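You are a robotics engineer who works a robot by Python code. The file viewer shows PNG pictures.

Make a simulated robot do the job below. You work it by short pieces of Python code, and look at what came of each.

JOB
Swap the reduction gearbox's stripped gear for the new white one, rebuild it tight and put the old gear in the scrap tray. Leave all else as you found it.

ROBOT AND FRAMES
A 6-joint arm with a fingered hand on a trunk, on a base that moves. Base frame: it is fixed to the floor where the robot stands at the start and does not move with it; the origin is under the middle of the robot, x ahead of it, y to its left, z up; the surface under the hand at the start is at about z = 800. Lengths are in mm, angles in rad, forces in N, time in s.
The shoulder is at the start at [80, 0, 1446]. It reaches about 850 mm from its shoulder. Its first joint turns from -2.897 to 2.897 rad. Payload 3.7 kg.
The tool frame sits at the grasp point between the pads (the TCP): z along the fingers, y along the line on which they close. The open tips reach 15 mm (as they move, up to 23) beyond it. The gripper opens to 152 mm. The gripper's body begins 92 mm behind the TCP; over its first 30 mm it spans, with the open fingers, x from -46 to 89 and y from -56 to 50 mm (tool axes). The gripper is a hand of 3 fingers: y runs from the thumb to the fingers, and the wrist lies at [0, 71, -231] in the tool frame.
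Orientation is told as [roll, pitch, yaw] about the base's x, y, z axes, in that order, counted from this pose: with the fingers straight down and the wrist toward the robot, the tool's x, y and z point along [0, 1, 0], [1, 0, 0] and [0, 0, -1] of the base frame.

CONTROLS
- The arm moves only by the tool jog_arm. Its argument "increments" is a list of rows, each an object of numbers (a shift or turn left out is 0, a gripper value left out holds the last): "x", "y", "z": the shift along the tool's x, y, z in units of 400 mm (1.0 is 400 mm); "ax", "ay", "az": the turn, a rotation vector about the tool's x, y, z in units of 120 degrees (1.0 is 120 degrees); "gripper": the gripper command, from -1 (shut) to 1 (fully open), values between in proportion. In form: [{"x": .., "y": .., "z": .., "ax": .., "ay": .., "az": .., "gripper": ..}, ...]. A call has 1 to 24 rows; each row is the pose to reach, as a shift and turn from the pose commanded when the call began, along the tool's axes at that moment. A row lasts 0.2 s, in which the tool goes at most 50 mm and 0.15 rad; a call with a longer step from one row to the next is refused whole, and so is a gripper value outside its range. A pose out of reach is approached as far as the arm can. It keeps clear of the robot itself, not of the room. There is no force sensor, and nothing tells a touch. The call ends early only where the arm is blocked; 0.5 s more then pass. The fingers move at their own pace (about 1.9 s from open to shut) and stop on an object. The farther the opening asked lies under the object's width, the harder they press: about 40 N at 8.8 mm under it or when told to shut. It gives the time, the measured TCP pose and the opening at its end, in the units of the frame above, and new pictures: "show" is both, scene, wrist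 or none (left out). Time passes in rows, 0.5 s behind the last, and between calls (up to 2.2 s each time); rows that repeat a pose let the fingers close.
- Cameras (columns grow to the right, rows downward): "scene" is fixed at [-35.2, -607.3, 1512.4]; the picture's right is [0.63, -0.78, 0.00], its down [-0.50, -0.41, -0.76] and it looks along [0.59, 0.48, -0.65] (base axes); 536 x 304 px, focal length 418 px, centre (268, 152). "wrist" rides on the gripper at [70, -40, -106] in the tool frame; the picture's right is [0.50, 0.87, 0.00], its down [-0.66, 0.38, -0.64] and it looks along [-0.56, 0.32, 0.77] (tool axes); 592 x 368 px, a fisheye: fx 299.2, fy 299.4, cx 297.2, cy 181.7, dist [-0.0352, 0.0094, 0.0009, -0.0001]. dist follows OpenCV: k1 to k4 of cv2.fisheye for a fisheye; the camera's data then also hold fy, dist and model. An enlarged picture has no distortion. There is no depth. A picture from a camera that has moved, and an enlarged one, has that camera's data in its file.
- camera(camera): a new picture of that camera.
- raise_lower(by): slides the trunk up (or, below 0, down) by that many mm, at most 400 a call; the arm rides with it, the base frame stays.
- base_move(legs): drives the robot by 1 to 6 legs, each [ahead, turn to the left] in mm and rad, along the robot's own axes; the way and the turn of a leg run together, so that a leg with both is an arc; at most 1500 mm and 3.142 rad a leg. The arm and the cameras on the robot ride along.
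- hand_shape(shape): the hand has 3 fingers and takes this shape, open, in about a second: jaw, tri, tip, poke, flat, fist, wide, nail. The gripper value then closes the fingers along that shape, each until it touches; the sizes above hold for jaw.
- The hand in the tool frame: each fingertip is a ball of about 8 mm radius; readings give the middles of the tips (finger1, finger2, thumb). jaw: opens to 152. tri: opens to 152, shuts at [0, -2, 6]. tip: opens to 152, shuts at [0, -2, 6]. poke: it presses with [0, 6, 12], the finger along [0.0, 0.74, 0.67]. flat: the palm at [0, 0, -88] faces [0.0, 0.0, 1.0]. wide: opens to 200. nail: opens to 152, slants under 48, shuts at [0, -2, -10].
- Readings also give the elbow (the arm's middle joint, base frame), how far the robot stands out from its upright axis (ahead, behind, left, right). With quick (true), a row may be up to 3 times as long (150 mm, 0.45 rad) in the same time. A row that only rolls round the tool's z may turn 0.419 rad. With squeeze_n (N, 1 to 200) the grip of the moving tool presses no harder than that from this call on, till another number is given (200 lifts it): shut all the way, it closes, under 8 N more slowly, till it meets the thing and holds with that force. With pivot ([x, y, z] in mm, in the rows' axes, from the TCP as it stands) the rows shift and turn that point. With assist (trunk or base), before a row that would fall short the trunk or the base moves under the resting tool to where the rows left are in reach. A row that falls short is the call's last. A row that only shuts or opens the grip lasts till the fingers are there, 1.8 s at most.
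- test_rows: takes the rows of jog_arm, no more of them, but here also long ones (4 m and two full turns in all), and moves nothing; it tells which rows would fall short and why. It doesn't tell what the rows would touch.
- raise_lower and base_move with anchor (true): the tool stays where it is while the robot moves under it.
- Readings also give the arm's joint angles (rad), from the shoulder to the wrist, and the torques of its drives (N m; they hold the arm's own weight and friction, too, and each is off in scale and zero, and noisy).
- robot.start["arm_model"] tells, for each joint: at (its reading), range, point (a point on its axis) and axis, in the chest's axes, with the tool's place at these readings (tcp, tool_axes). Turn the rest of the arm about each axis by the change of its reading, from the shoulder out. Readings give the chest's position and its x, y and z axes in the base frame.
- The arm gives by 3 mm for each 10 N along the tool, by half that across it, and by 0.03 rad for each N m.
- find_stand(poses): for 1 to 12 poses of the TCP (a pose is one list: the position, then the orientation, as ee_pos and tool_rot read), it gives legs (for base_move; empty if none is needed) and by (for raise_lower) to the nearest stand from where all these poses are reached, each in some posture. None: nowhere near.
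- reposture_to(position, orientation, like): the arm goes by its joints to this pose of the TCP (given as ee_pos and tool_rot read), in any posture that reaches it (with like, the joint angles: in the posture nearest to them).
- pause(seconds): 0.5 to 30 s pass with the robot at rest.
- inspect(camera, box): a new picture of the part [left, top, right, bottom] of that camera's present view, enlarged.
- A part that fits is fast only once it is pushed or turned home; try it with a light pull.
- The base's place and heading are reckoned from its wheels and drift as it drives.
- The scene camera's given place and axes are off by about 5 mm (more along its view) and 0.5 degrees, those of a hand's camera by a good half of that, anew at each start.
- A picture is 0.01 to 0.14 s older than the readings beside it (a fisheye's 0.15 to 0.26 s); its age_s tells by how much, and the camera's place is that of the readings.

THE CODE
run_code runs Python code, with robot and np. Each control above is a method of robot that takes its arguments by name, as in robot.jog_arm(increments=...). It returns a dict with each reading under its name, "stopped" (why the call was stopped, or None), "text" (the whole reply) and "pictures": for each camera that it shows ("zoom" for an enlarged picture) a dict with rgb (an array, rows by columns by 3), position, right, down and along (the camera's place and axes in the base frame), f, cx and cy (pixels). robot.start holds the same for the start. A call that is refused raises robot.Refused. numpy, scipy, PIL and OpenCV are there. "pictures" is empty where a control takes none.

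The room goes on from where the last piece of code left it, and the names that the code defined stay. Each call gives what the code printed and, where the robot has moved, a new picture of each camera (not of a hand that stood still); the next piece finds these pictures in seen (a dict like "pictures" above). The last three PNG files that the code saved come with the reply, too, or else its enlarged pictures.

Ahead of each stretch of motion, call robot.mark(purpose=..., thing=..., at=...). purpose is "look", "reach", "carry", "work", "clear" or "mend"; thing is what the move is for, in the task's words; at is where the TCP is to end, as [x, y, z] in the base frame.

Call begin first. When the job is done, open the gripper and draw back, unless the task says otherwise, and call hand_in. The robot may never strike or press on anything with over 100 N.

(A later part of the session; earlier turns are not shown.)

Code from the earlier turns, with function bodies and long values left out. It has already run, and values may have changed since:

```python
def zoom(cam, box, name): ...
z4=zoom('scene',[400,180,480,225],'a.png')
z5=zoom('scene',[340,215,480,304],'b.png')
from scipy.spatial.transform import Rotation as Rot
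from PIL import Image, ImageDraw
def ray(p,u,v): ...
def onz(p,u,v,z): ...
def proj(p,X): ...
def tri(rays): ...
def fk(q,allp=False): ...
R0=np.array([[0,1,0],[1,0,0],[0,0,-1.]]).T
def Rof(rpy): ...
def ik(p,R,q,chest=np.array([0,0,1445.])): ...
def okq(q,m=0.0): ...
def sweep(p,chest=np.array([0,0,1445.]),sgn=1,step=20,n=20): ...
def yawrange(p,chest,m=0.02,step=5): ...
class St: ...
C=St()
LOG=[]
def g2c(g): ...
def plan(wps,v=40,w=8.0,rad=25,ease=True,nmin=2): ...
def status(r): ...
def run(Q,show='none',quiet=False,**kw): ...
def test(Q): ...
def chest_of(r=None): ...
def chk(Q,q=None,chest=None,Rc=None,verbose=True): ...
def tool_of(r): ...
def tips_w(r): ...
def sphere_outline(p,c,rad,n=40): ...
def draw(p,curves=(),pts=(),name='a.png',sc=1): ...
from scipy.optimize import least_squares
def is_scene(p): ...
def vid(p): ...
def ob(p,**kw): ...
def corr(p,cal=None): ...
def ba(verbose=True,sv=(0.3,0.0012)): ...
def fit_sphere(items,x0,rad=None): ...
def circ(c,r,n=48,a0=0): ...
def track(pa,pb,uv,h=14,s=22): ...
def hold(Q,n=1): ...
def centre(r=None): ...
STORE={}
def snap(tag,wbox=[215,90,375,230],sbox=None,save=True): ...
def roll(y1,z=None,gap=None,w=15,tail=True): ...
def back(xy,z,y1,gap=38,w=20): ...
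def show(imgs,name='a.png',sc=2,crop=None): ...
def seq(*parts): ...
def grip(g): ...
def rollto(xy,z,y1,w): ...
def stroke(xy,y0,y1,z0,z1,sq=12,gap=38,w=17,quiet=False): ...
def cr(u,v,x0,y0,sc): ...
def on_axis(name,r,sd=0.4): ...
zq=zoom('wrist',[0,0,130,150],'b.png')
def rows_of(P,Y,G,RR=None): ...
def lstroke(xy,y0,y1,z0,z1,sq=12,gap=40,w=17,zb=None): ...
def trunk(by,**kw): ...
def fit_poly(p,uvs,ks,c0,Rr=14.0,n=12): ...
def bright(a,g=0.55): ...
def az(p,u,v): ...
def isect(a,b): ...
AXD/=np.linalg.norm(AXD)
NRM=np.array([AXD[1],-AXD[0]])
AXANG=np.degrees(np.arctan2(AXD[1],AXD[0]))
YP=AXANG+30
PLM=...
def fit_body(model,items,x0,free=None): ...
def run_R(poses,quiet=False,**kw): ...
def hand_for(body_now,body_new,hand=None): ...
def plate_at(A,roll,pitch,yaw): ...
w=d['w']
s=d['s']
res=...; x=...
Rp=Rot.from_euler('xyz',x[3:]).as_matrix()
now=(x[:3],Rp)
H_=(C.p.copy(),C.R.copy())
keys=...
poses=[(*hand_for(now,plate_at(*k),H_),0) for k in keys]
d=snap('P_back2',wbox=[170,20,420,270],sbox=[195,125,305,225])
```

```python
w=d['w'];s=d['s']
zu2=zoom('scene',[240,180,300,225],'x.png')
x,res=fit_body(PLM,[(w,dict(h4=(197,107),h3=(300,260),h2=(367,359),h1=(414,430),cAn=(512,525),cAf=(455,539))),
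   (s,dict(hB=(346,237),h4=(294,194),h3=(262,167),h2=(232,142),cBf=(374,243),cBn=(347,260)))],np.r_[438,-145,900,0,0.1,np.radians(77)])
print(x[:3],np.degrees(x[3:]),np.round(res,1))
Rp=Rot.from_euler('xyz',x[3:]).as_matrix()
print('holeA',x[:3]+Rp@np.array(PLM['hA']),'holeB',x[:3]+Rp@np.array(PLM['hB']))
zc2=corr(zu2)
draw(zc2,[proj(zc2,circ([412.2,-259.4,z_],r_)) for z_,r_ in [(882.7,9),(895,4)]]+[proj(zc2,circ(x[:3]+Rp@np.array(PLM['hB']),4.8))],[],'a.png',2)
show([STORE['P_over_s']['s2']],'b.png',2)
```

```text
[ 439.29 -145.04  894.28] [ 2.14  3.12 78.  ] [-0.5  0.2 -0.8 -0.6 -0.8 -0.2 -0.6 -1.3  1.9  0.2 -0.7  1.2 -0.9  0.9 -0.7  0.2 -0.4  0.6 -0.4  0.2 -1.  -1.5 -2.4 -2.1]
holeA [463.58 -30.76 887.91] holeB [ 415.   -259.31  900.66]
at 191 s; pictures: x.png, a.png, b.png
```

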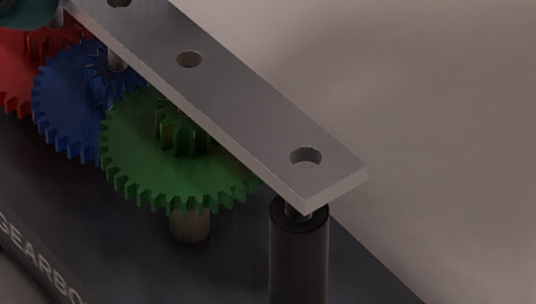

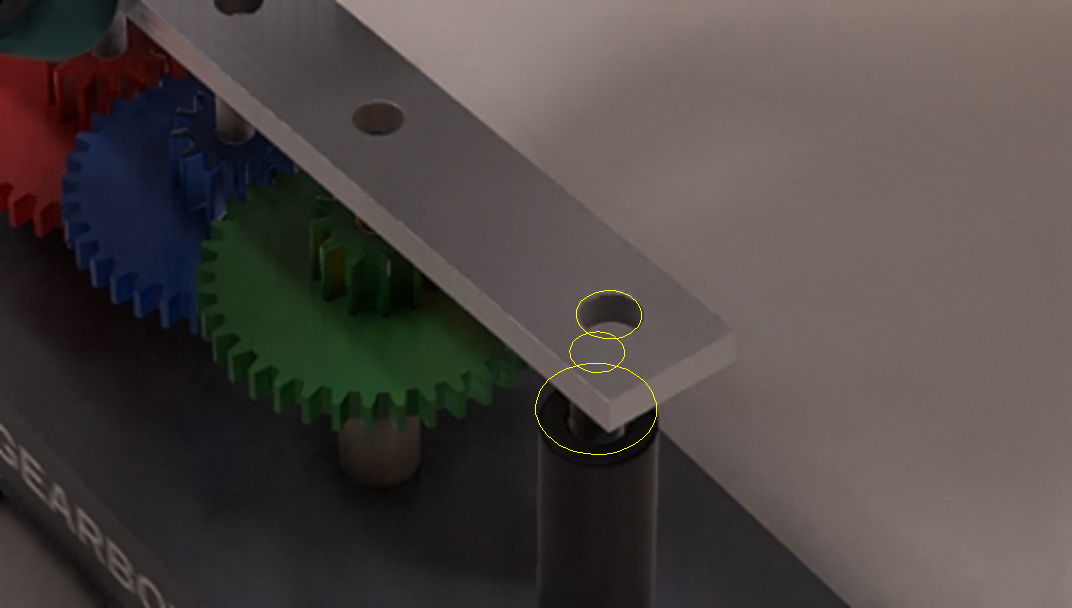

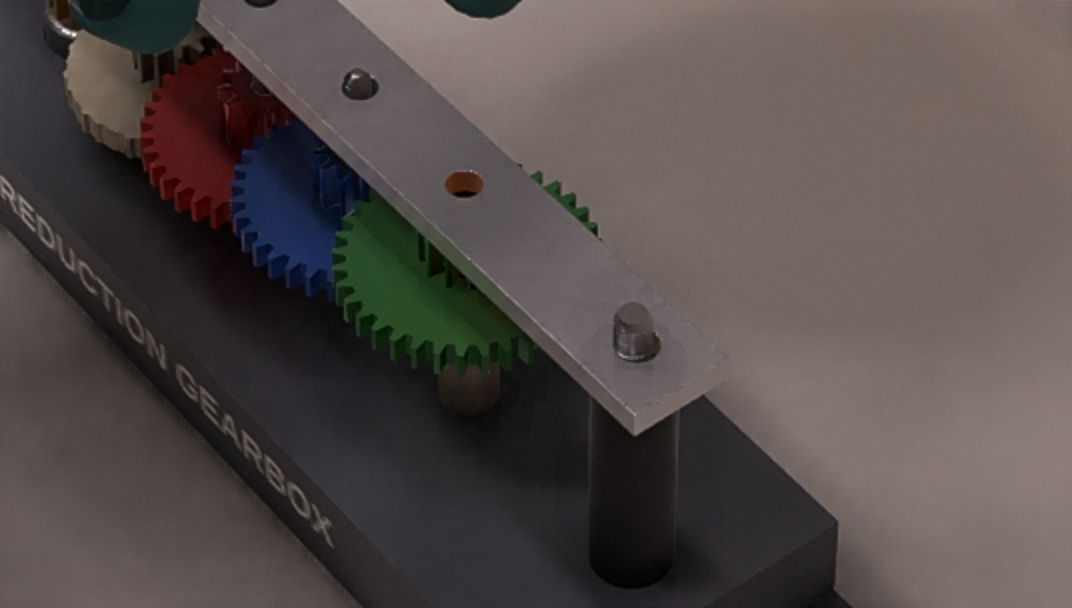

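```python
p0,Rh=C.p.copy(),C.R.copy();N3=np.r_[NRM,0]
Rz=lambda a:Rot.from_euler('z',np.radians(a)).as_matrix()
poses=[(p0+[0,0,4.5]-0.4*N3,Rz(-0.2)@Rh,0),(p0+[0,0,5]-1.6*N3,Rz(-0.8)@Rh,0),(p0+[0,0,4]-1.9*N3,Rz(-0.9)@Rh,0),(p0+[0,0,1.5]-1.9*N3,Rz(-0.9)@Rh,0),(p0+[0,0,-0.5]-1.9*N3,Rz(-0.9)@Rh,0),(p0+[0,0,-0.5]-1.9*N3,Rz(-0.9)@Rh,0)]
r=run_R(poses)
d=snap('P_back3',wbox=[170,20,420,270],sbox=[195,125,305,225])
```

```text
t 192.7 pos [449.6, -151.0, 898.0] rot [ -4.53  -6.7  109.26] gap 17.6 stopped None | err [0.65 0.65 2.2 ]
  tips [[26.2, 14.6, 6.4], [-8.5, 4.4, 1.7], [0.2, -8.0, 5.9]] q [0.333, 0.211, 0.0, 1.799, -0.403, -1.573, -2.3] tq [-2.46, 7.95, -1.21, 4.04, -0.01, -0.24, 0.11] chest [-0.3, 0.1, 1381.6]
at 193 s; pictures: scene, wrist, a.png, b.png
```

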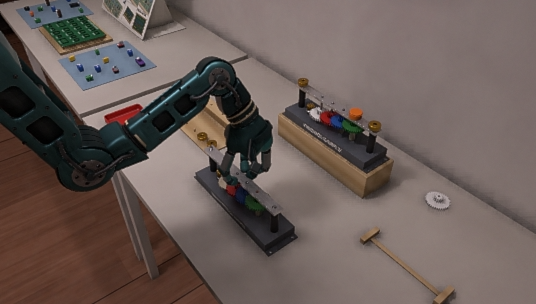

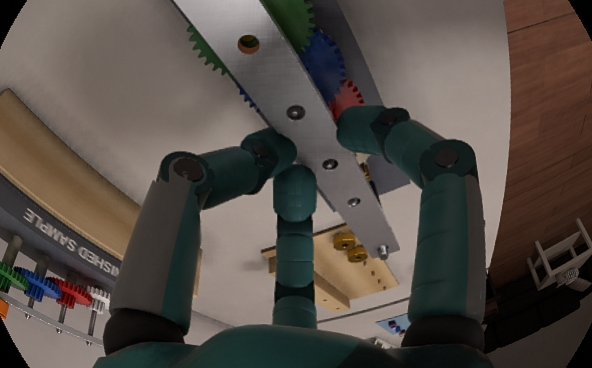

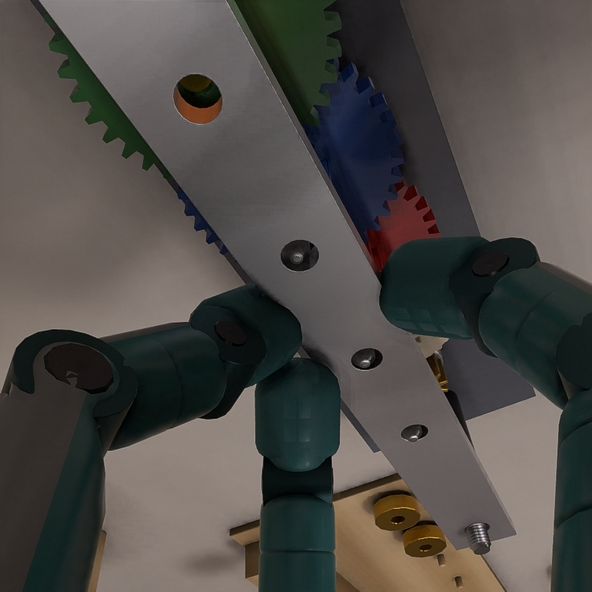

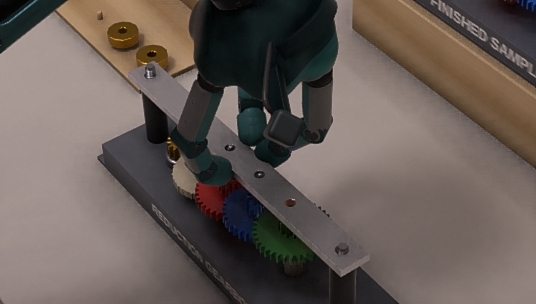

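```python
from scipy.spatial.transform import Slerp
def interp_R(p1,R1,g,n,g0=None):
    sl=Slerp([0,1],Rot.from_matrix([C.R,R1]));u=np.linspace(0,1,n+1)[1:];u=u*u*(3-2*u)*0.5+u*0.5
    return [(C.p+(np.array(p1)-C.p)*t,sl(t).as_matrix(),g) for t in u]
PG=np.array([438.2,-145.8])+6.9*NRM
robot.mark(purpose='mend',thing='top plate: grip it lower',at=[*PG,889.3])
r=run_R([(C.p+[0,0,0.0],C.R,56)],quiet=True)
poses=interp_R([*PG,889.3],Rof([0,0,np.radians(YP)]),56,4)
r=run_R(poses+poses[-1:])
d=snap('P_re_open',wbox=[170,20,420,270],sbox=[195,125,305,225])
```

```text
t 196.0 pos [443.8, -147.6, 889.4] rot [  0.06  -0.06 107.09] gap 55.9 stopped None | err [-1.13 -0.27  0.1 ]
  tips [[32.0, 17.8, 6.3], [-30.9, 18.0, 6.2], [-0.7, -36.6, 6.0]] q [0.229, 0.187, 0.0, 1.778, -0.59, -1.569, -2.218] tq [-2.68, 9.52, -1.66, 5.65, -0.26, 0.2, 0.24] chest [-0.1, 0.2, 1381.6]
at 196 s; pictures: scene, wrist, a.png, b.png
```

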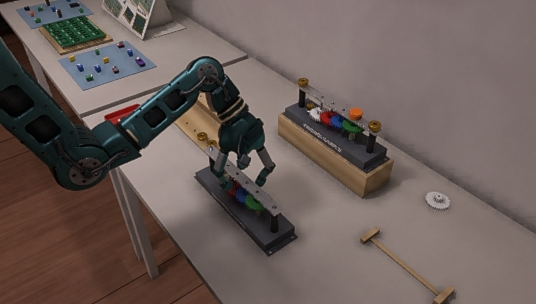

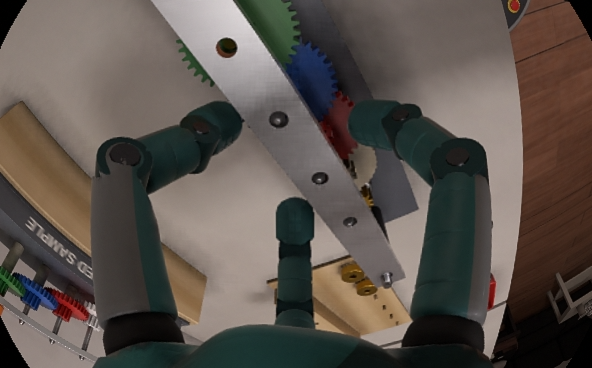

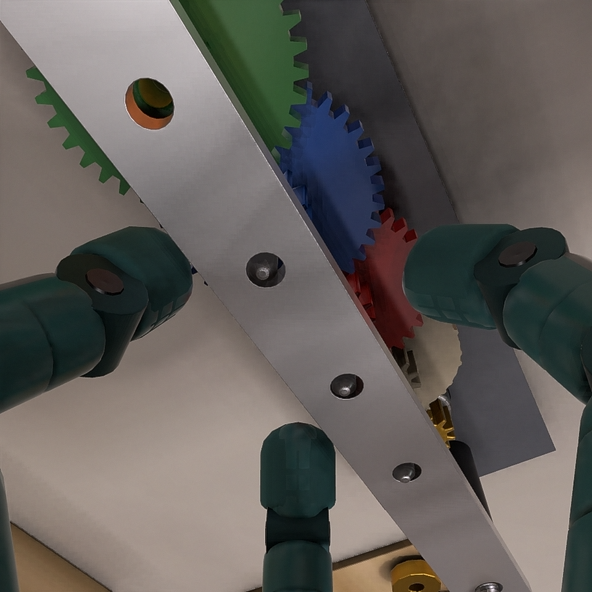

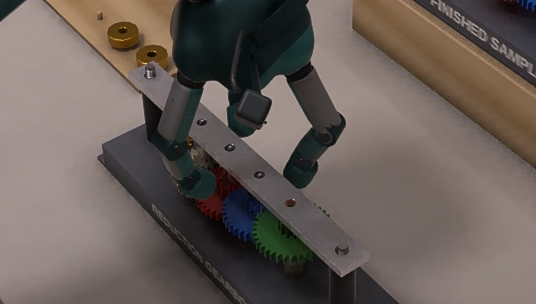

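```python
zu3=zoom('scene',[250,185,300,220],'c.png')
r=run([[*PG,889.3,YP,g] for g in (49,43,38,33,33,33)],squeeze_n=25)
d=snap('P_grip2',wbox=[170,20,420,270],sbox=[195,125,305,225])
```

```text
t 198.3 pos [446.6, -146.9, 890.4] rot [ -0.06  -0.06 107.09] gap 35.3 stopped None | err [1.67 0.43 1.1 ]
  tips [[22.4, 12.5, 6.5], [-15.1, 7.9, 2.8], [0.2, -19.2, 3.3]] q [0.229, 0.19, 0.0, 1.775, -0.59, -1.567, -2.217] tq [-2.51, 8.42, -1.32, 5.22, -0.44, -0.43, 0.0] chest [1.1, -0.3, 1381.5]
at 198 s; pictures: scene, wrist, c.png, a.png, b.png
```

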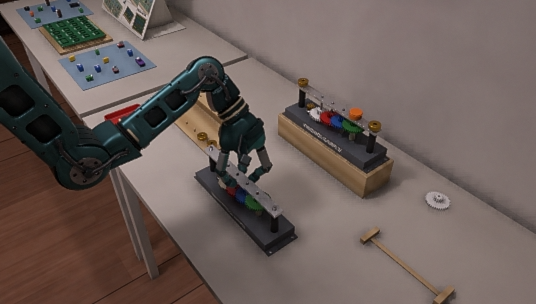

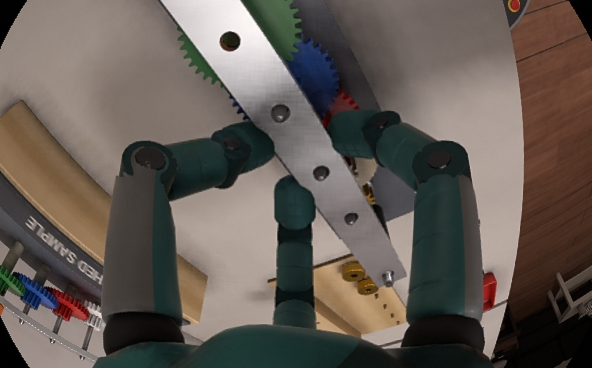

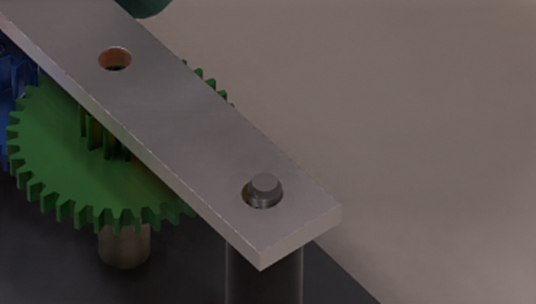

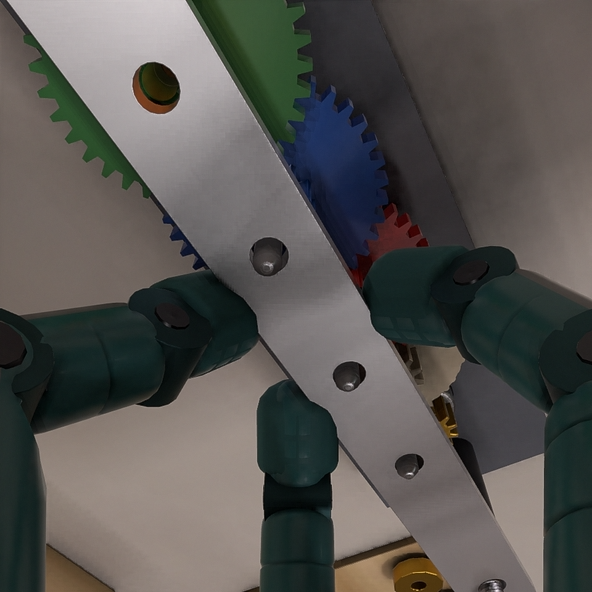

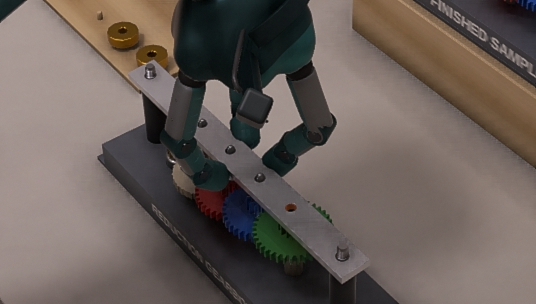

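```python
STORE['P_grip2_full']=dict(w=robot.camera(camera='wrist')['pictures']['wrist'],r=C.last)
PG2=PG+1.8*NRM
robot.mark(purpose='carry',thing='top plate of the gearbox',at=[*PG2,925])
r=run([[*PG2,z,YP,33] for z in (889.3,891,893,895.5,896.5,896.5)])
d=snap('P_up2',wbox=[170,20,420,270],sbox=[195,125,305,225])
```

```text
t 199.7 pos [446.3, -146.6, 896.4] rot [  0.06  -0.17 107.09] gap 35.5 stopped None | err [-0.38  1.13 -0.1 ]
  tips [[22.4, 12.5, 6.5], [-15.1, 7.9, 2.8], [0.2, -19.2, 3.3]] q [0.227, 0.199, 0.0, 1.789, -0.59, -1.587, -2.231] tq [-2.27, 10.95, -1.49, 5.82, -0.41, 0.19, 0.18] chest [0.7, -0.3, 1381.5]
at 200 s; pictures: scene, wrist, a.png, b.png
```

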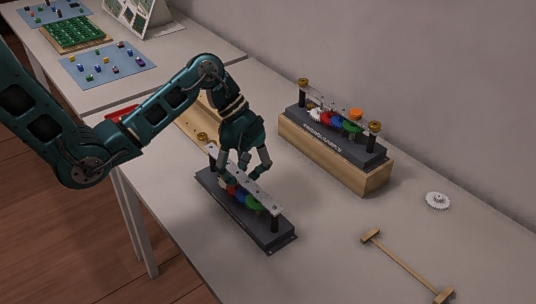

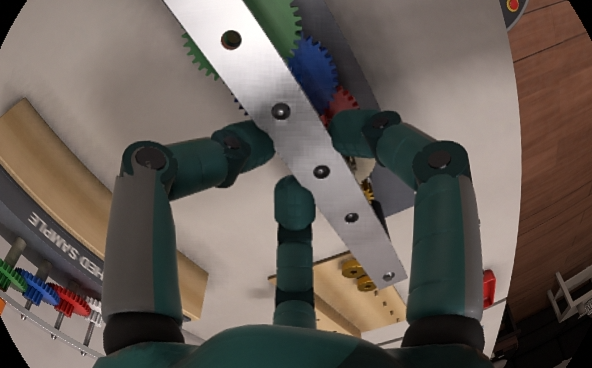

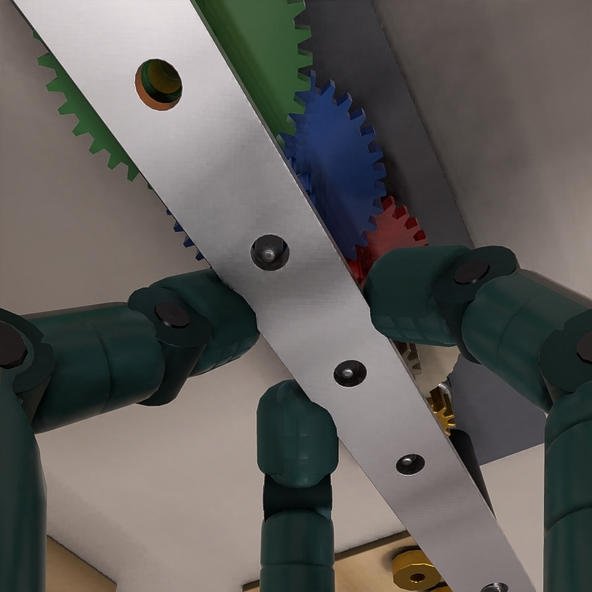

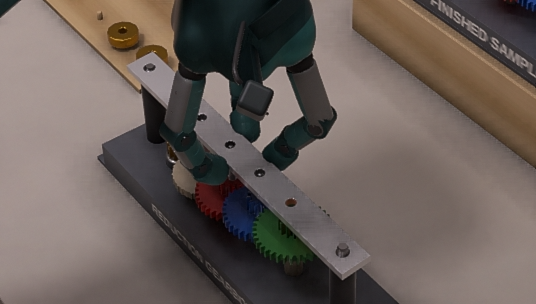

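```python
r=run([[*PG2,z,YP,33] for z in (899,903,910,920,928,930,930)])
d=snap('P_up3',wbox=[170,20,420,270],sbox=[195,125,305,225])
STORE['P_up3_full']=dict(w=robot.camera(camera='wrist')['pictures']['wrist'],r=C.last)
th=np.radians(-55);L=215;cen=L*np.array([np.cos(th),np.sin(th)]);Rc2=Rot.from_euler('z',th).as_matrix()
def chk2(w,cz):
    sh=cen+80*Rc2[:2,0];a=np.arctan2(w[1]-sh[1],w[0]-sh[0])
    chk([w],q=[-(a-th),0.2,0,1.6,-0.5,-1.3,-2.3],chest=[*cen,cz],Rc=Rc2)
for w_ in [[448,-100,850,167,0],[448,-100,920,167,0],[425,-206,880,167,0],[425,-206,920,167,0],[448,-100,920,107,0],[425,-206,920,107,0],[562,-101,825,150,0],[511,-320,825,150,0],[530,-510,835,107,0],[487,-340,930,107,0]]: chk2(w_,1381)
chk2([737,-489,822,140,0],1270);chk2([737,-489,870,140,0],1270)
```

```text
t 201.3 pos [445.9, -148.2, 930.4] rot [  0.06  -0.17 107.09] gap 35.6 stopped None | err [-0.78 -0.47  0.4 ]
  tips [[22.4, 12.5, 6.5], [-15.3, 8.4, 2.2], [0.2, -19.2, 3.3]] q [0.229, 0.232, 0.0, 1.878, -0.593, -1.688, -2.299] tq [-2.33, 11.08, -1.1, 6.29, -0.27, 0.25, 0.27] chest [0.6, -0.3, 1381.5]
[ 448. -100.  850.  167.    0.] [-1.6  -0.1   1.96 -0.52 -1.4  -2.3 ] OK
[ 448. -100.  920.  167.    0.] [-1.6  -0.03  2.18 -0.52 -1.64 -2.44] OK
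[ 425. -206.  880.  167.    0.] [-1.23 -0.28  2.24 -0.32 -1.34 -2.67] OK
[ 425. -206.  920.  167.    0.] [-1.23 -0.24  2.37 -0.31 -1.5  -2.73] OK
[ 448. -100.  920.  107.    0.] [-1.64  0.16  1.94 -0.83 -2.21 -1.66] BAD
[ 425. -206.  920.  107.    0.] [-1.37 -0.05  2.19 -0.81 -2.07 -1.89] BAD
[ 562. -101.  825.  150.    0.] [-1.45  0.23  1.47 -0.6  -1.33 -2.09] OK
[ 511. -320.  825.  150.    0.] [-0.81 -0.04  1.81 -0.26 -1.12 -2.73] OK
[ 530. -510.  835.  107.    0.] [-0.43  0.29  1.42 -0.48 -1.2  -2.34] OK
[ 487. -340.  930.  107.    0.] [-0.86  0.08  2.08 -0.65 -1.79 -2.24] OK
[ 737. -489.  822.  140.    0.] [-0.59  0.9   0.67 -0.26 -0.92 -2.73] OK
[ 737. -489.  870.  140.    0.] [-0.59  0.9   0.87 -0.23 -1.11 -2.78] OK
at 201 s; pictures: scene, wrist, a.png, b.png
```

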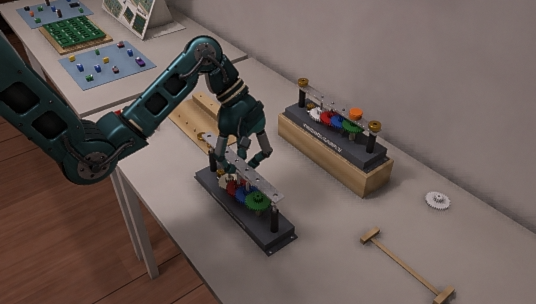

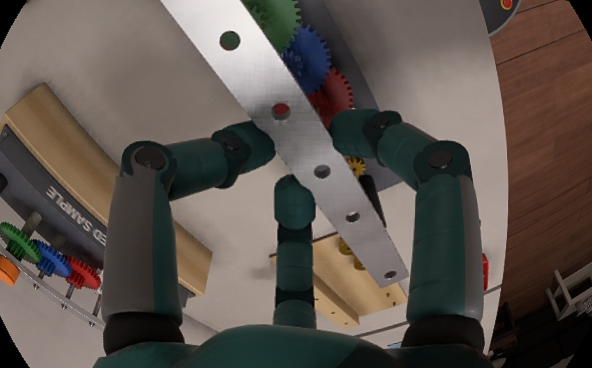

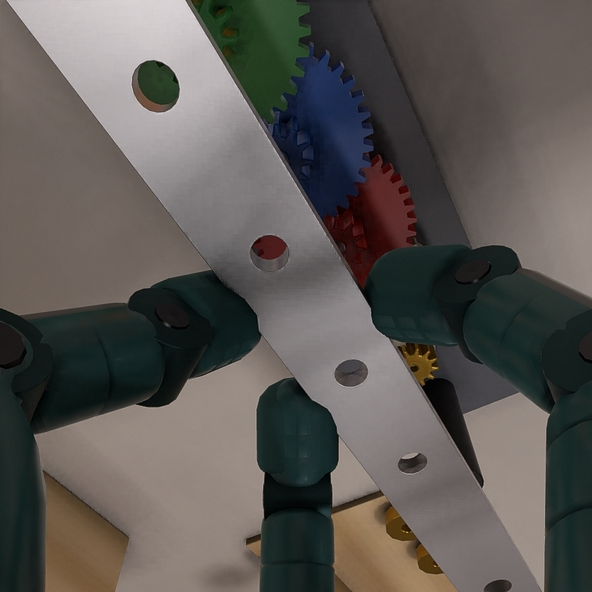

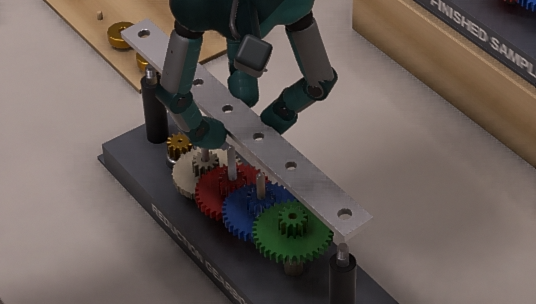

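```python
MID=np.array([492,-350.])
Q=hold(plan([(*MID,925,YP,33)],v=32),1)
print(chk(Q,verbose=False)[0],len(Q))
robot.mark(purpose='carry',thing='top plate to its wooden rest',at=[530,-508,830])
r=run(Q)
G1=zoom('scene',[195,135,275,200],'a.png');G2=zoom('scene',[215,165,295,225],'b.png');G3=zoom('wrist',[0,0,300,200],'c.png')
STORE['P_mid']=dict(w=robot.camera(camera='wrist')['pictures']['wrist'],r=C.last)
```

```text
True 9
t 203.5 pos [490.9, -350.0, 925.5] rot [  0.06  -0.17 107.09] gap 35.6 stopped None | err [-1.1  0.   0.5]
  tips [[23.0, 13.0, 4.6], [-15.3, 8.4, 2.2], [0.2, -19.2, 3.3]] q [0.625, 0.597, 0.0, 1.248, -0.415, -1.283, -2.492] tq [-3.09, 15.84, -1.14, 6.67, -0.32, 0.45, 0.33] chest [-0.6, -0.4, 1381.9]
at 204 s; pictures: scene, wrist, a.png, b.png, c.png
```

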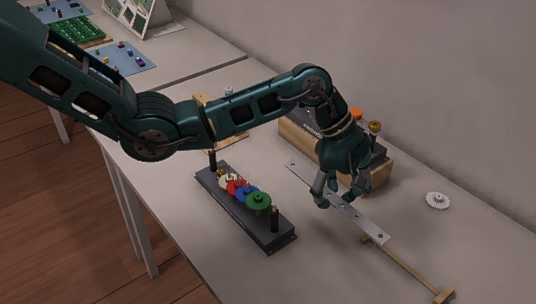

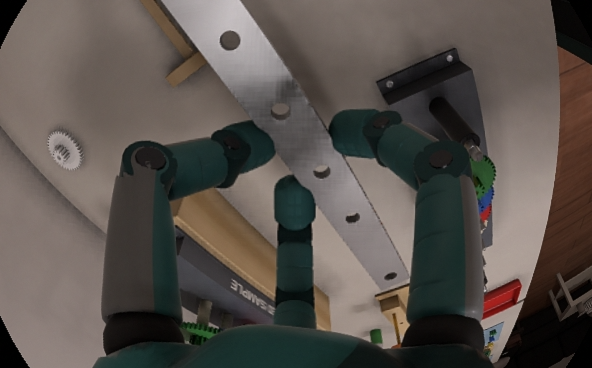

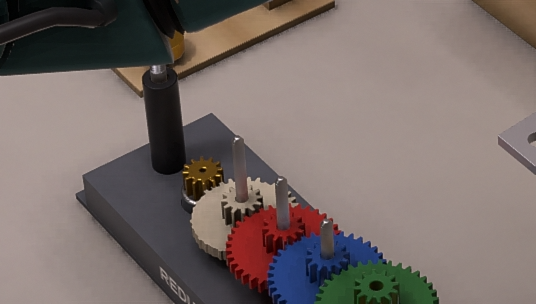

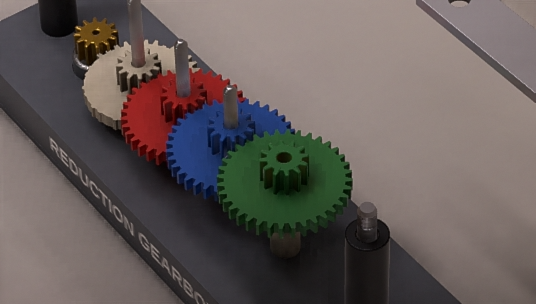

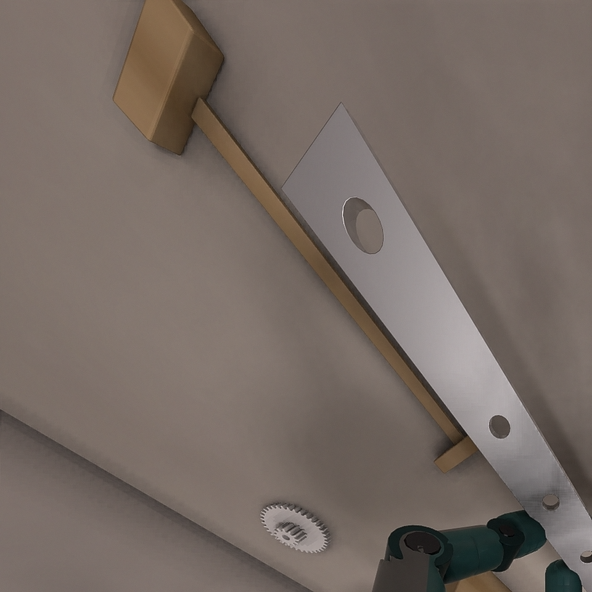

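```python
print(C.p,C.yaw,C.gap,C.last['ee_pos'])
show([G2],'a.png',3,(40,0,420,304))
G4=zoom('scene',[345,215,425,265],'b.png');G5=zoom('scene',[400,265,480,304],'c.png')
```

```text
[ 492. -350.  925.] 107.2119491090416 33.0 [490.9, -350.0, 925.5]
at 204 s; pictures: a.png, b.png, c.png
```

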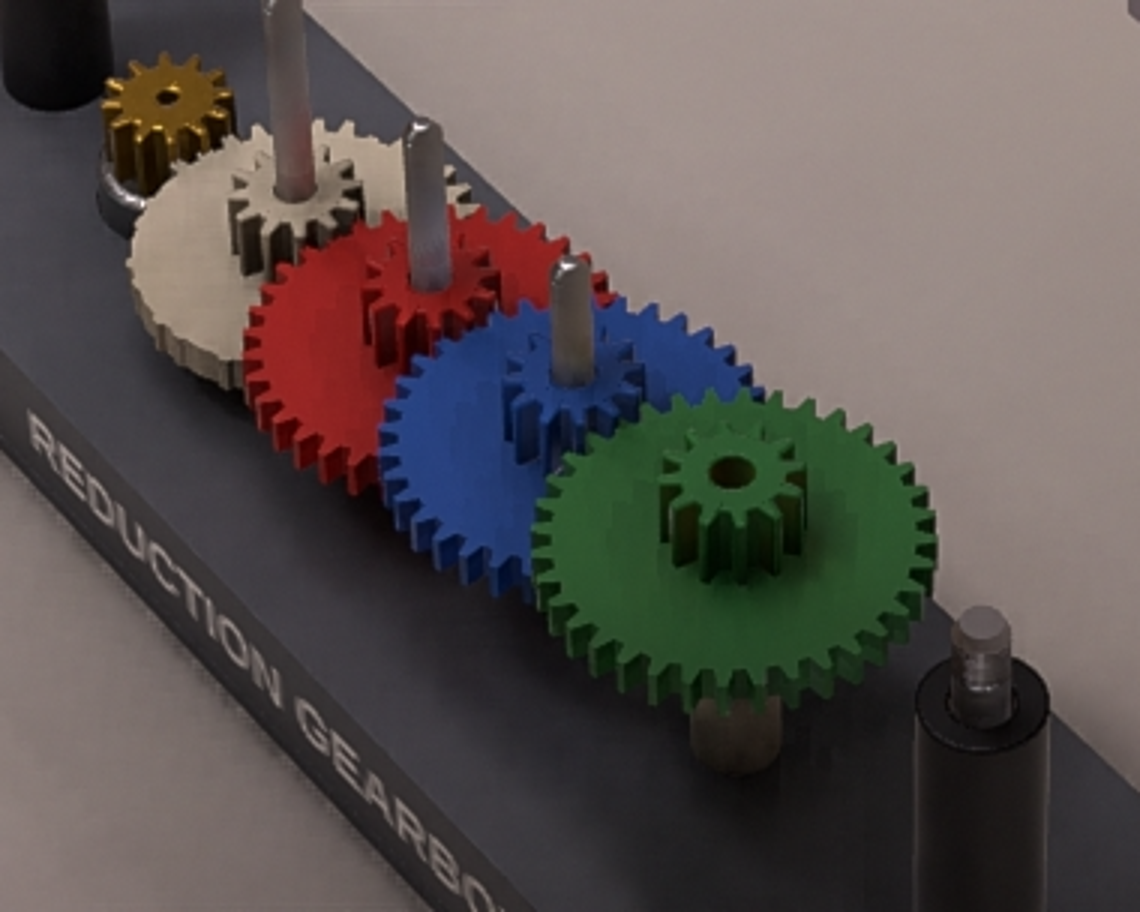

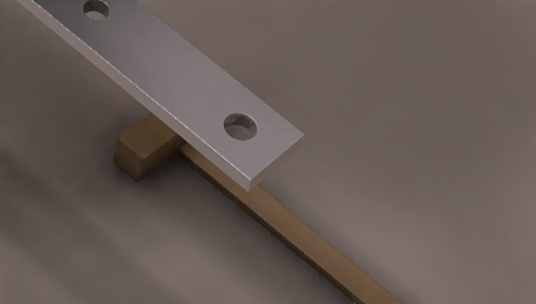

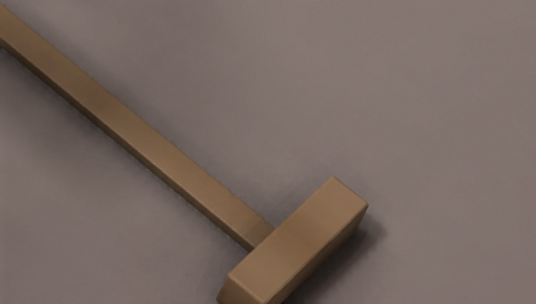

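```python
A0=np.array([464.2,-30.3]);B0=np.array([412.2,-259.4])
def axp(s): return A0-s*AXD
SH={'m':axp(35),'w':axp(71),'r':axp(107),'b':axp(143),'g':axp(179),'B':axp(235)}
def zon(p,uv,xy):
    X,e=tri([ray(corr(p),*uv),(np.r_[xy,1000.],np.array([0,0,-1.]))]);return round(X[2],1),round(2*e[0],2)
for n,k,uv in [('motor top','m',(169,96)),('white pin','w',(295,190)),('red pin','r',(430,281)),('blue pin','b',(572,376)),('green pin','g',(732,471)),('green wheel','g',(734,533)),('studB','B',(982,623)),('postB','B',(982,702)),('s2','r',(422,124)),('s3','b',(568,262)),('boss foot','g',(736,742))]:
    print(n,SH[k],zon(G2,cr(*uv,40,0,3),SH[k]))
G2c=corr(G2)
for z in (866,868): print([np.round(np.linalg.norm(onz(G2c,*cr(*uv,40,0,3),z)[:2]-SH['g']),1) for uv in [(532,545),(937,520),(745,389),(728,692)]])
print('H2',[tri([ray(corr(G3),*a),ray(corr(G5),*b)]) for a,b in [((113,97),(332,177)),((153,140),(368,203))]],[tri([ray(corr(G3),*a),ray(corr(G5),*b)]) for a,b in [((153,140),(332,177)),((113,97),(368,203))]])
for z in (812,815,819):
    print(z,'H1',[onz(corr(z5),*uv,z)[:2] for uv in [(152,39),(165,50),(97,79),(110,91)]],'H2',[onz(corr(G5),*uv,z)[:2] for uv in [(332,177),(368,203),(228,275)]])
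print('white',tri([ray(corr(G3),287,540),ray(corr(z4),262,111),ray(corr(zq),98,524)]))
```

```text
motor top [456.45 -64.43] (np.float64(843.0), 0.02)
white pin [448.48 -99.54] (np.float64(850.1), 0.3)
red pin [ 440.52 -134.65] (np.float64(858.7), 0.23)
blue pin [ 432.55 -169.75] (np.float64(867.7), 0.31)
green pin [ 424.58 -204.86] (np.float64(877.9), 0.88)
green wheel [ 424.58 -204.86] (np.float64(865.5), 0.99)
studB [ 412.18 -259.47] (np.float64(895.4), 0.04)
postB [ 412.18 -259.47] (np.float64(880.0), 0.22)
s2 [ 440.52 -134.65] (np.float64(890.2), 0.01)
s3 [ 432.55 -169.75] (np.float64(890.3), 0.2)
boss foot [ 424.58 -204.86] (np.float64(822.0), 0.71)
[np.float64(27.1), np.float64(29.3), np.float64(27.6), np.float64(29.8)]
[np.float64(27.2), np.float64(29.2), np.float64(25.6), np.float64(31.6)]
H2 [(array([ 517.77, -594.53,  821.54]), [0.9382289703069217, 0.938228970306729]), (array([ 531.98, -604.44,  797.74]), [1.5874178167696071, 1.587417816769615])] [(array([ 526.  , -593.93,  809.25]), [0.3679025704326589, 0.36790257043263475]), (array([ 523.23, -604.9 ,  810.86]), [0.18980597236396324, 0.18980597236398913])]
812 H1 [array([ 564.07, -418.64]), array([ 561.29, -429.13]), array([ 514.56, -407.49]), array([ 511.54, -418.15])] H2 [array([ 524.25, -594.09]), array([ 522.55, -604.97]), array([ 476.48, -583.26])]
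815 H1 [array([ 561.51, -419.43]), array([ 558.74, -429.88]), array([ 512.2 , -408.34]), array([ 509.2 , -418.95])] H2 [array([ 521.86, -594.14]), array([ 520.16, -604.96]), array([ 474.29, -583.36])]
819 H1 [array([ 558.09, -420.5 ]), array([ 555.33, -430.88]), array([ 509.07, -409.46]), array([ 506.08, -420.02])] H2 [array([ 518.67, -594.2 ]), array([ 516.98, -604.96]), array([ 471.37, -583.48])]
white (array([ 737.97, -488.4 ,  812.41]), [2.498668342707315, 1.618169872751667, 0.8862456761480343])
at 204 s; pictures: none, as the robot has not moved
```

```python
robot.mark(purpose='carry',thing='top plate to its wooden rest (drive nearer)',at=[492,-350,925])
r=robot.base_move(legs=[[0,-0.96],[215,0]],anchor=True)
print(r['text']);C.last=r;LOG.append({k:v for k,v in r.items() if k!='pictures'})
```

```text
time_s: 216.3
ee_pos: [487.8, -358.1, 925.7]
tool_rot: [0.002, -0.001, 1.862]
finger_gap: 35.6
shape: jaw
fingertips: [[23.1, 12.4, 6.7], [-15.3, 8.4, 2.2], [0.2, -19.2, 3.3]]
joint angles: [-0.824, 0.087, 0.0, 2.053, -0.635, -1.754, -2.253]
joint torques: [-2.72, 7.9, -1.14, 5.08, -0.39, 0.34, 0.33]
elbow: [229.0, -254.5, 1045.2]
trunk travel left (down, up): [-742.0, 98.0]
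robot x, y, heading: [121.3, -180.1, -0.971]
stands out: [422.0, 268.0, 304.0, 304.0]
chest position: [121.5, -179.0, 1382.7]
chest axes: [[0.5649, -0.8251, -0.0002], [0.8251, 0.5649, -0.0001], [0.0002, -0.0001, 1.0]]
at 216 s; pictures: scene, wrist
```

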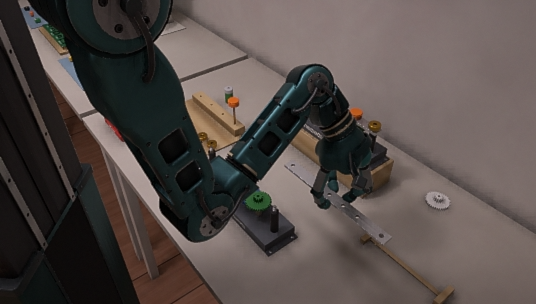

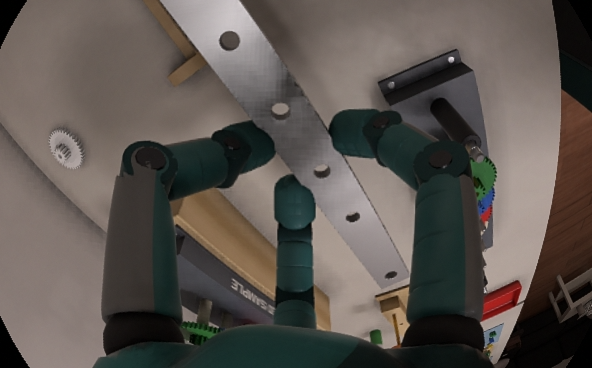

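```python
Wb=STORE['P_mid']['w'];Wa=robot.camera(camera='wrist')['pictures']['wrist']
feats=[((451,58),801.4),((390,84),801.4),((171,84),811),((62,151),812),((376,296),802),((519,281),820),((377,82),800),((456,48),800)]
Xw=[];UV=[]
for uv,z in feats:
    u2,sc=track(Wb,Wa,uv,h=7,s=6);Xw.append(onz(corr(Wb),*uv,z));UV.append(u2);print(uv,u2-uv,round(float(sc),2))
DR=dict(t=np.zeros(3),a=0.0)
def with_drift(p,t,a):
    Rz_=Rot.from_euler('z',a).as_matrix();q=dict(p);c=np.array([450,-150,0.])
    q.update(position=Rz_@(np.array(p['position'])-c)+c+t,right=Rz_@p['right'],down=Rz_@p['down'],along=Rz_@p['along']);return q
s_=least_squares(lambda x:(proj(with_drift(corr(Wa),x[:3],x[3]),Xw)-np.array(UV)).ravel(),np.zeros(4),x_scale=[1,1,1,.005],loss='soft_l1')
print(s_.x[:3],np.degrees(s_.x[3]),np.round(s_.fun,1))
G4b=robot.inspect(camera='scene',box=[345,215,425,265])['pictures']['zoom']
print('plate hole moved px',track(G4,G4b,(240,126),h=22,s=15)[0]-[240,126],track(G4,G4b,(96,12),h=12,s=15)[0]-[96,12])
```

```text
(451, 58) [1.57 1.32] 0.93
(390, 84) [1.58 0.7 ] 0.9
(171, 84) [ 2.06 -0.81] 0.87
(62, 151) [ 1.03 -1.2 ] 0.95
(376, 296) [-0.21  0.76] 0.97
(519, 281) [-0.02  1.54] 0.98
(377, 82) [1.2  0.79] 0.97
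(456, 48) [1.57 1.03] 0.94
[1.2 6.7 1. ] 0.7276431413974556 [-0.1 -0.1  0.   0.1 -0.2  0.2 -0.3  0.   0.1 -0.4 -0.4 -0.5  0.5 -0.1 -0.   0.2]
plate hole moved px [ 5.88 -0.94] [4.53 0.23]
at 216 s; pictures: 291_zoom.png
```

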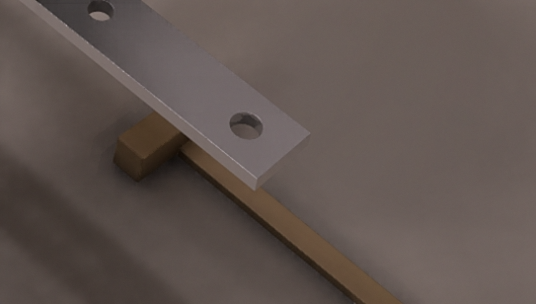

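```python
DR=dict(t=np.array([1.2,6.7,0.]),a=np.radians(0.73));DC=np.array([450,-150,0.])
def dpt(p): return Rot.from_euler('z',DR['a']).apply(np.array(p,float)-DC)+DC+DR['t']
def fixp(p): return p if is_scene(p) else with_drift(p,DR['t'],DR['a'])
def fix(r):
    r=dict(r)
    if 'ee_pos' in r:
        r['raw']=(r['ee_pos'],r['tool_rot'],r['chest position'],r['chest axes'])
        r['ee_pos']=np.round(dpt(r['ee_pos']),1).tolist();t=list(r['tool_rot']);t[2]+=DR['a'];r['tool_rot']=t
        r['chest position']=np.round(dpt(r['chest position']),1).tolist();r['chest axes']=Rot.from_euler('z',DR['a']).apply(r['chest axes']).tolist()
    r['pictures']={k:fixp(v) for k,v in r.get('pictures',{}).items()}
    return r
def insp(cam,box): return fixp(robot.inspect(camera=cam,box=box)['pictures']['zoom'])
def full(cam='wrist'): return fixp(robot.camera(camera=cam)['pictures'][cam])
def zoom(cam,box,name):
    p=insp(cam,box);Image.fromarray(p['rgb']).save(name);return p
def snap(tag,wbox=[215,90,375,230],sbox=None,save=True):
    d=dict(r=C.last);d['w']=insp('wrist',wbox)
    if sbox is not None: d['s']=insp('scene',sbox)
    STORE[tag]=d
    if save:
        Image.fromarray(d['w']['rgb']).save('a.png')
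        if sbox is not None: Image.fromarray(d['s']['rgb']).save('b.png')
    return d
def run(Q,quiet=False,**kw):
    Q=np.array(Q,float)
    for i in range(0,len(Q),24):
        q=Q[i:i+24]
        r=fix(robot.jog_arm(increments=rows_of(q[:,:3],q[:,3],q[:,4]),**kw))
        C.p=q[-1,:3].copy();C.yaw=q[-1,3];C.gap=q[-1,4];C.R=Rof([0,0,np.radians(C.yaw)]);C.last=r;LOG.append({k:v for k,v in r.items() if k!='pictures'})
        if r['stopped']:
            print(r['text']);raise RuntimeError('stopped')
    if not quiet: status(r)
    return r
def run_R(poses,quiet=False,**kw):
    rows=[]
    for p,R,g in poses:
        d=C.R.T@(np.array(p)-C.p)/400;rv=Rot.from_matrix(C.R.T@R).as_rotvec()/np.radians(120)
        rows.append(dict(x=float(d[0]),y=float(d[1]),z=float(d[2]),ax=float(rv[0]),ay=float(rv[1]),az=float(rv[2]),gripper=g2c(g)))
    r=fix(robot.jog_arm(increments=rows,**kw))
    C.p=np.array(poses[-1][0],float);C.R=poses[-1][1];C.gap=poses[-1][2]
    y=np.degrees(Rot.from_matrix(C.R@R0.T).as_euler('xyz')[2]);C.yaw=y+360*np.round((C.yaw-y)/360);C.last=r;LOG.append({k:v for k,v in r.items() if k!='pictures'})
    if r['stopped']: print(r['text']);raise RuntimeError('stopped')
    if not quiet: status(r)
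    return r
def trunk(by,**kw):
    r=fix(robot.raise_lower(by=by,**kw));C.last=r
    if not kw.get('anchor'): C.p=C.p+[0,0,by]
    LOG.append({k:v for k,v in r.items() if k!='pictures'});status(r);return r
C.last=fix(C.last);status(C.last)
print(robot.test_rows(increments=[{'x':0.0}])['text'], tips_w(C.last))
C.p=np.array([492.0,-350.8,925.2]);C.yaw=107.4;C.R=Rof([0,0,np.radians(C.yaw)])
HP=np.array([527.4,-507.6])
Q=hold(plan([(*HP,880,107.6,33),(*HP,838,107.6,33)],v=30,rad=30),2);print(chk(Q,verbose=False)[0],len(Q))
robot.mark(purpose='carry',thing='top plate onto its wooden rest',at=[*HP,821])
r=run(Q)
d=snap('P_overH',wbox=[130,0,460,330],sbox=[340,205,480,304])
```

```text
t 216.3 pos [491.6, -350.9, 925.7] rot [  0.11  -0.06 107.41] gap 35.6 stopped None | err [-0.4 -0.9  0.7]
  tips [[23.1, 12.4, 6.7], [-15.3, 8.4, 2.2], [0.2, -19.2, 3.3]] q [-0.824, 0.087, 0.0, 2.053, -0.635, -1.754, -2.253] tq [-2.72, 7.9, -1.14, 5.08, -0.39, 0.34, 0.33] chest [123.1, -176.5, 1382.7]
every row is in reach
fingertips at the last pose, as now bent (base frame): [[461.0, -352.0, 919.0], [499.0, -346.0, 923.0], [492.0, -376.0, 922.0]] [[ 465.83 -345.98  919.06]
 [ 503.68 -338.31  923.48]
 [ 497.15 -369.28  922.38]]
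True 10
t 218.4 pos [525.3, -507.4, 837.2] rot [  0.11  -0.06 107.41] gap 35.6 stopped None | err [-2.1  0.2 -0.8]
  tips [[23.1, 12.4, 6.7], [-14.3, 7.9, 2.2], [0.2, -19.2, 3.3]] q [-0.428, 0.274, 0.0, 1.454, -0.48, -1.213, -2.354] tq [-3.12, 11.48, -1.6, 6.25, -0.42, 0.28, 0.31] chest [122.9, -176.4, 1382.7]
at 218 s; pictures: scene, wrist, a.png, b.png
```

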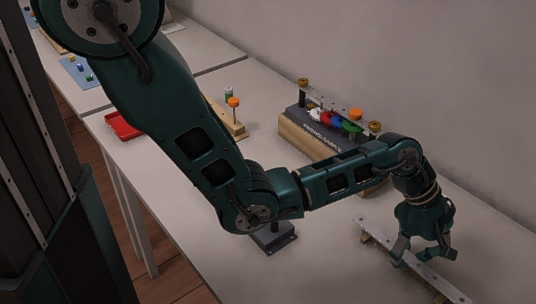

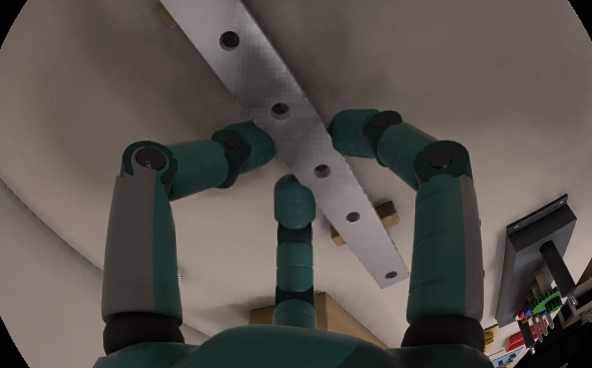

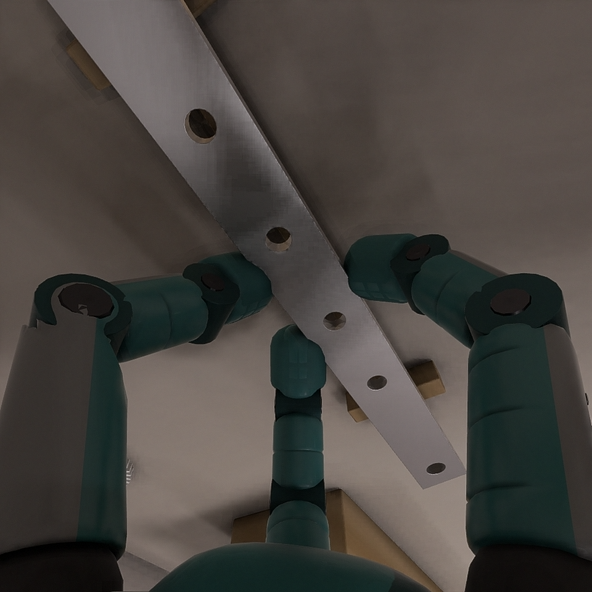

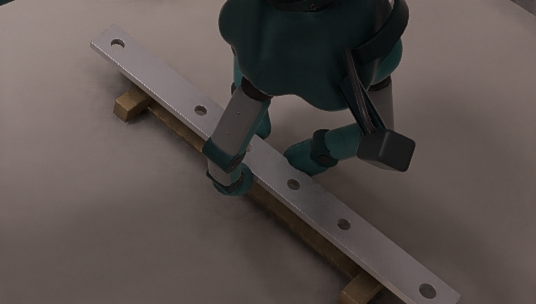

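```python
r=run([[*HP,z,107.6,33] for z in (832,826,822.5,820.5,820.5)])
d=snap('P_onH',wbox=[130,0,460,330],sbox=[340,205,480,304])
STORE['P_onH_full']=dict(w=full(),r=C.last)
x,res=fit_body(PLM,[(d['s'],{}),(STORE['P_onH_full']['w'],dict(h4=(230,40),h3=(280,111),h2=(322,171),h1=(353,217),hA=(391,275)))],np.r_[519,-506,817,0,0.,np.radians(77)])
print(x[:3],np.degrees(x[3:]))
```

```text
t 219.5 pos [525.0, -507.3, 821.9] rot [  0.11  -0.06 107.41] gap 35.6 stopped None | err [-2.4  0.3  1.4]
  tips [[23.1, 12.4, 6.7], [-14.3, 7.9, 2.2], [0.2, -19.2, 3.3]] q [-0.428, 0.274, 0.0, 1.389, -0.492, -1.157, -2.321] tq [-2.94, 12.24, -1.23, 5.94, -0.4, 0.48, 0.27] chest [122.9, -176.4, 1382.7]
[ 515.45 -503.64  818.26] [3783.01   -1.13   78.58]
at 220 s; pictures: scene, wrist, a.png, b.png
```

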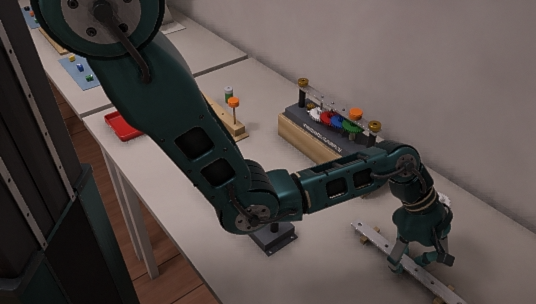

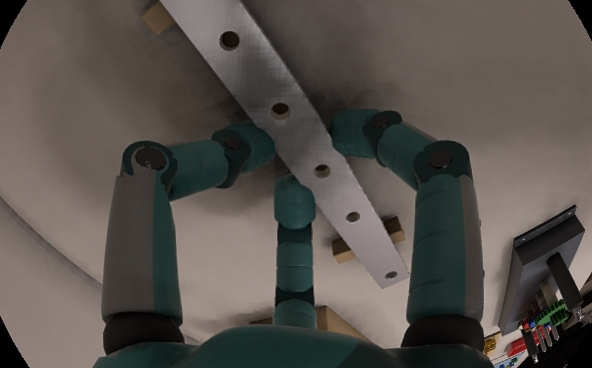

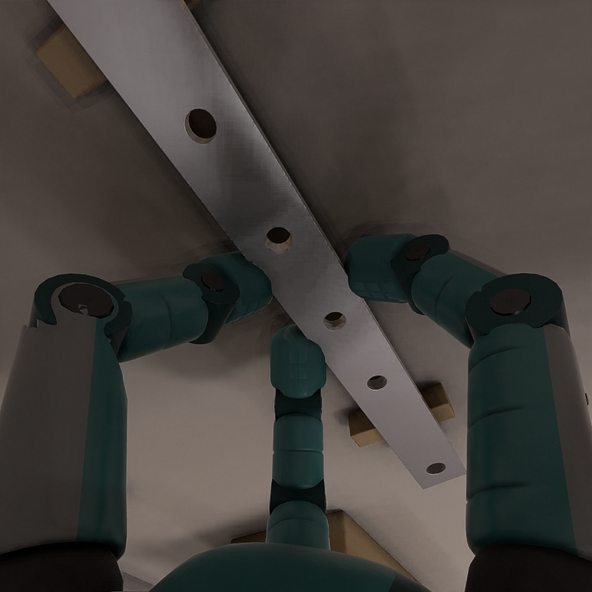

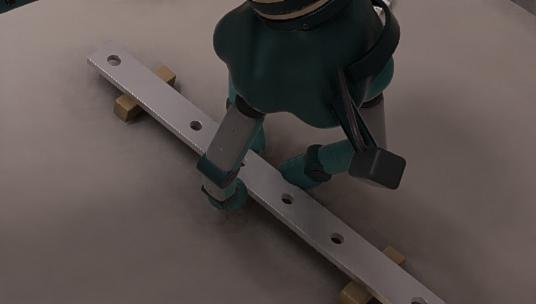

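```python
r=run([[*HP,819,107.6,33],[*HP,818.5,107.6,33]])
robot.mark(purpose='clear',thing='top plate',at=[*HP,860])
r=run(grip(54),quiet=True)
STORE['P_released']=dict(w=full(),r=C.last,z=insp('wrist',[170,20,420,270]))
PLATE_PARK=dict(xy=HP.copy(),z=818.5,yaw=107.6)
YG=AXANG+90
GG=np.array([425.0,-206.0])
Q=hold(plan([(*HP,865,110,54),(480,-360,935,135,46),(*GG,935,YG-2,40),(*GG,908,YG,38)],v=40,w=8,rad=25),2)
print(chk(Q,verbose=False)[0],len(Q))
t=robot.test_rows(increments=rows_of(Q[:,:3],Q[:,3],Q[:,4]))['text'];print(t)
if t.startswith('every'):
    robot.mark(purpose='reach',thing='green gear',at=[*GG,883])
    r=run(Q)
    d=snap('G_over',wbox=[190,20,400,230],sbox=[215,165,295,225]);d['full']=full()
    zoom('scene',[340,205,480,304],'c.png')
```

```text
t 220.4 pos [526.1, -507.6, 819.7] rot [  0.11  -0.06 107.41] gap 35.3 stopped None | err [-1.3  0.   1.2]
  tips [[23.4, 13.0, 4.9], [-14.3, 7.9, 2.2], [-0.5, -18.1, 3.3]] q [-0.429, 0.276, 0.0, 1.381, -0.496, -1.152, -2.32] tq [-2.62, 11.3, -1.35, 5.03, -0.11, 0.33, 0.33] chest [122.6, -176.1, 1382.7]
True 13
every row is in reach
fingertips at the last pose, as now bent (base frame): [[397.0, -238.0, 902.0], [411.0, -178.0, 902.0], [456.0, -220.0, 902.0]]
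t 224.0 pos [422.2, -206.1, 907.9] rot [  0.     0.   167.29] gap 36.5 stopped None | err [-2.8 -0.1 -0.1]
  tips [[23.3, 13.2, 5.7], [-24.1, 14.6, 6.7], [0.2, -26.9, 5.6]] q [-1.23, -0.255, 0.0, 2.33, -0.312, -1.445, -2.709] tq [-1.86, 3.02, -1.12, 5.95, -0.07, 0.5, 0.32] chest [122.9, -176.5, 1382.7]
at 224 s; pictures: scene, wrist, a.png, b.png, c.png
```

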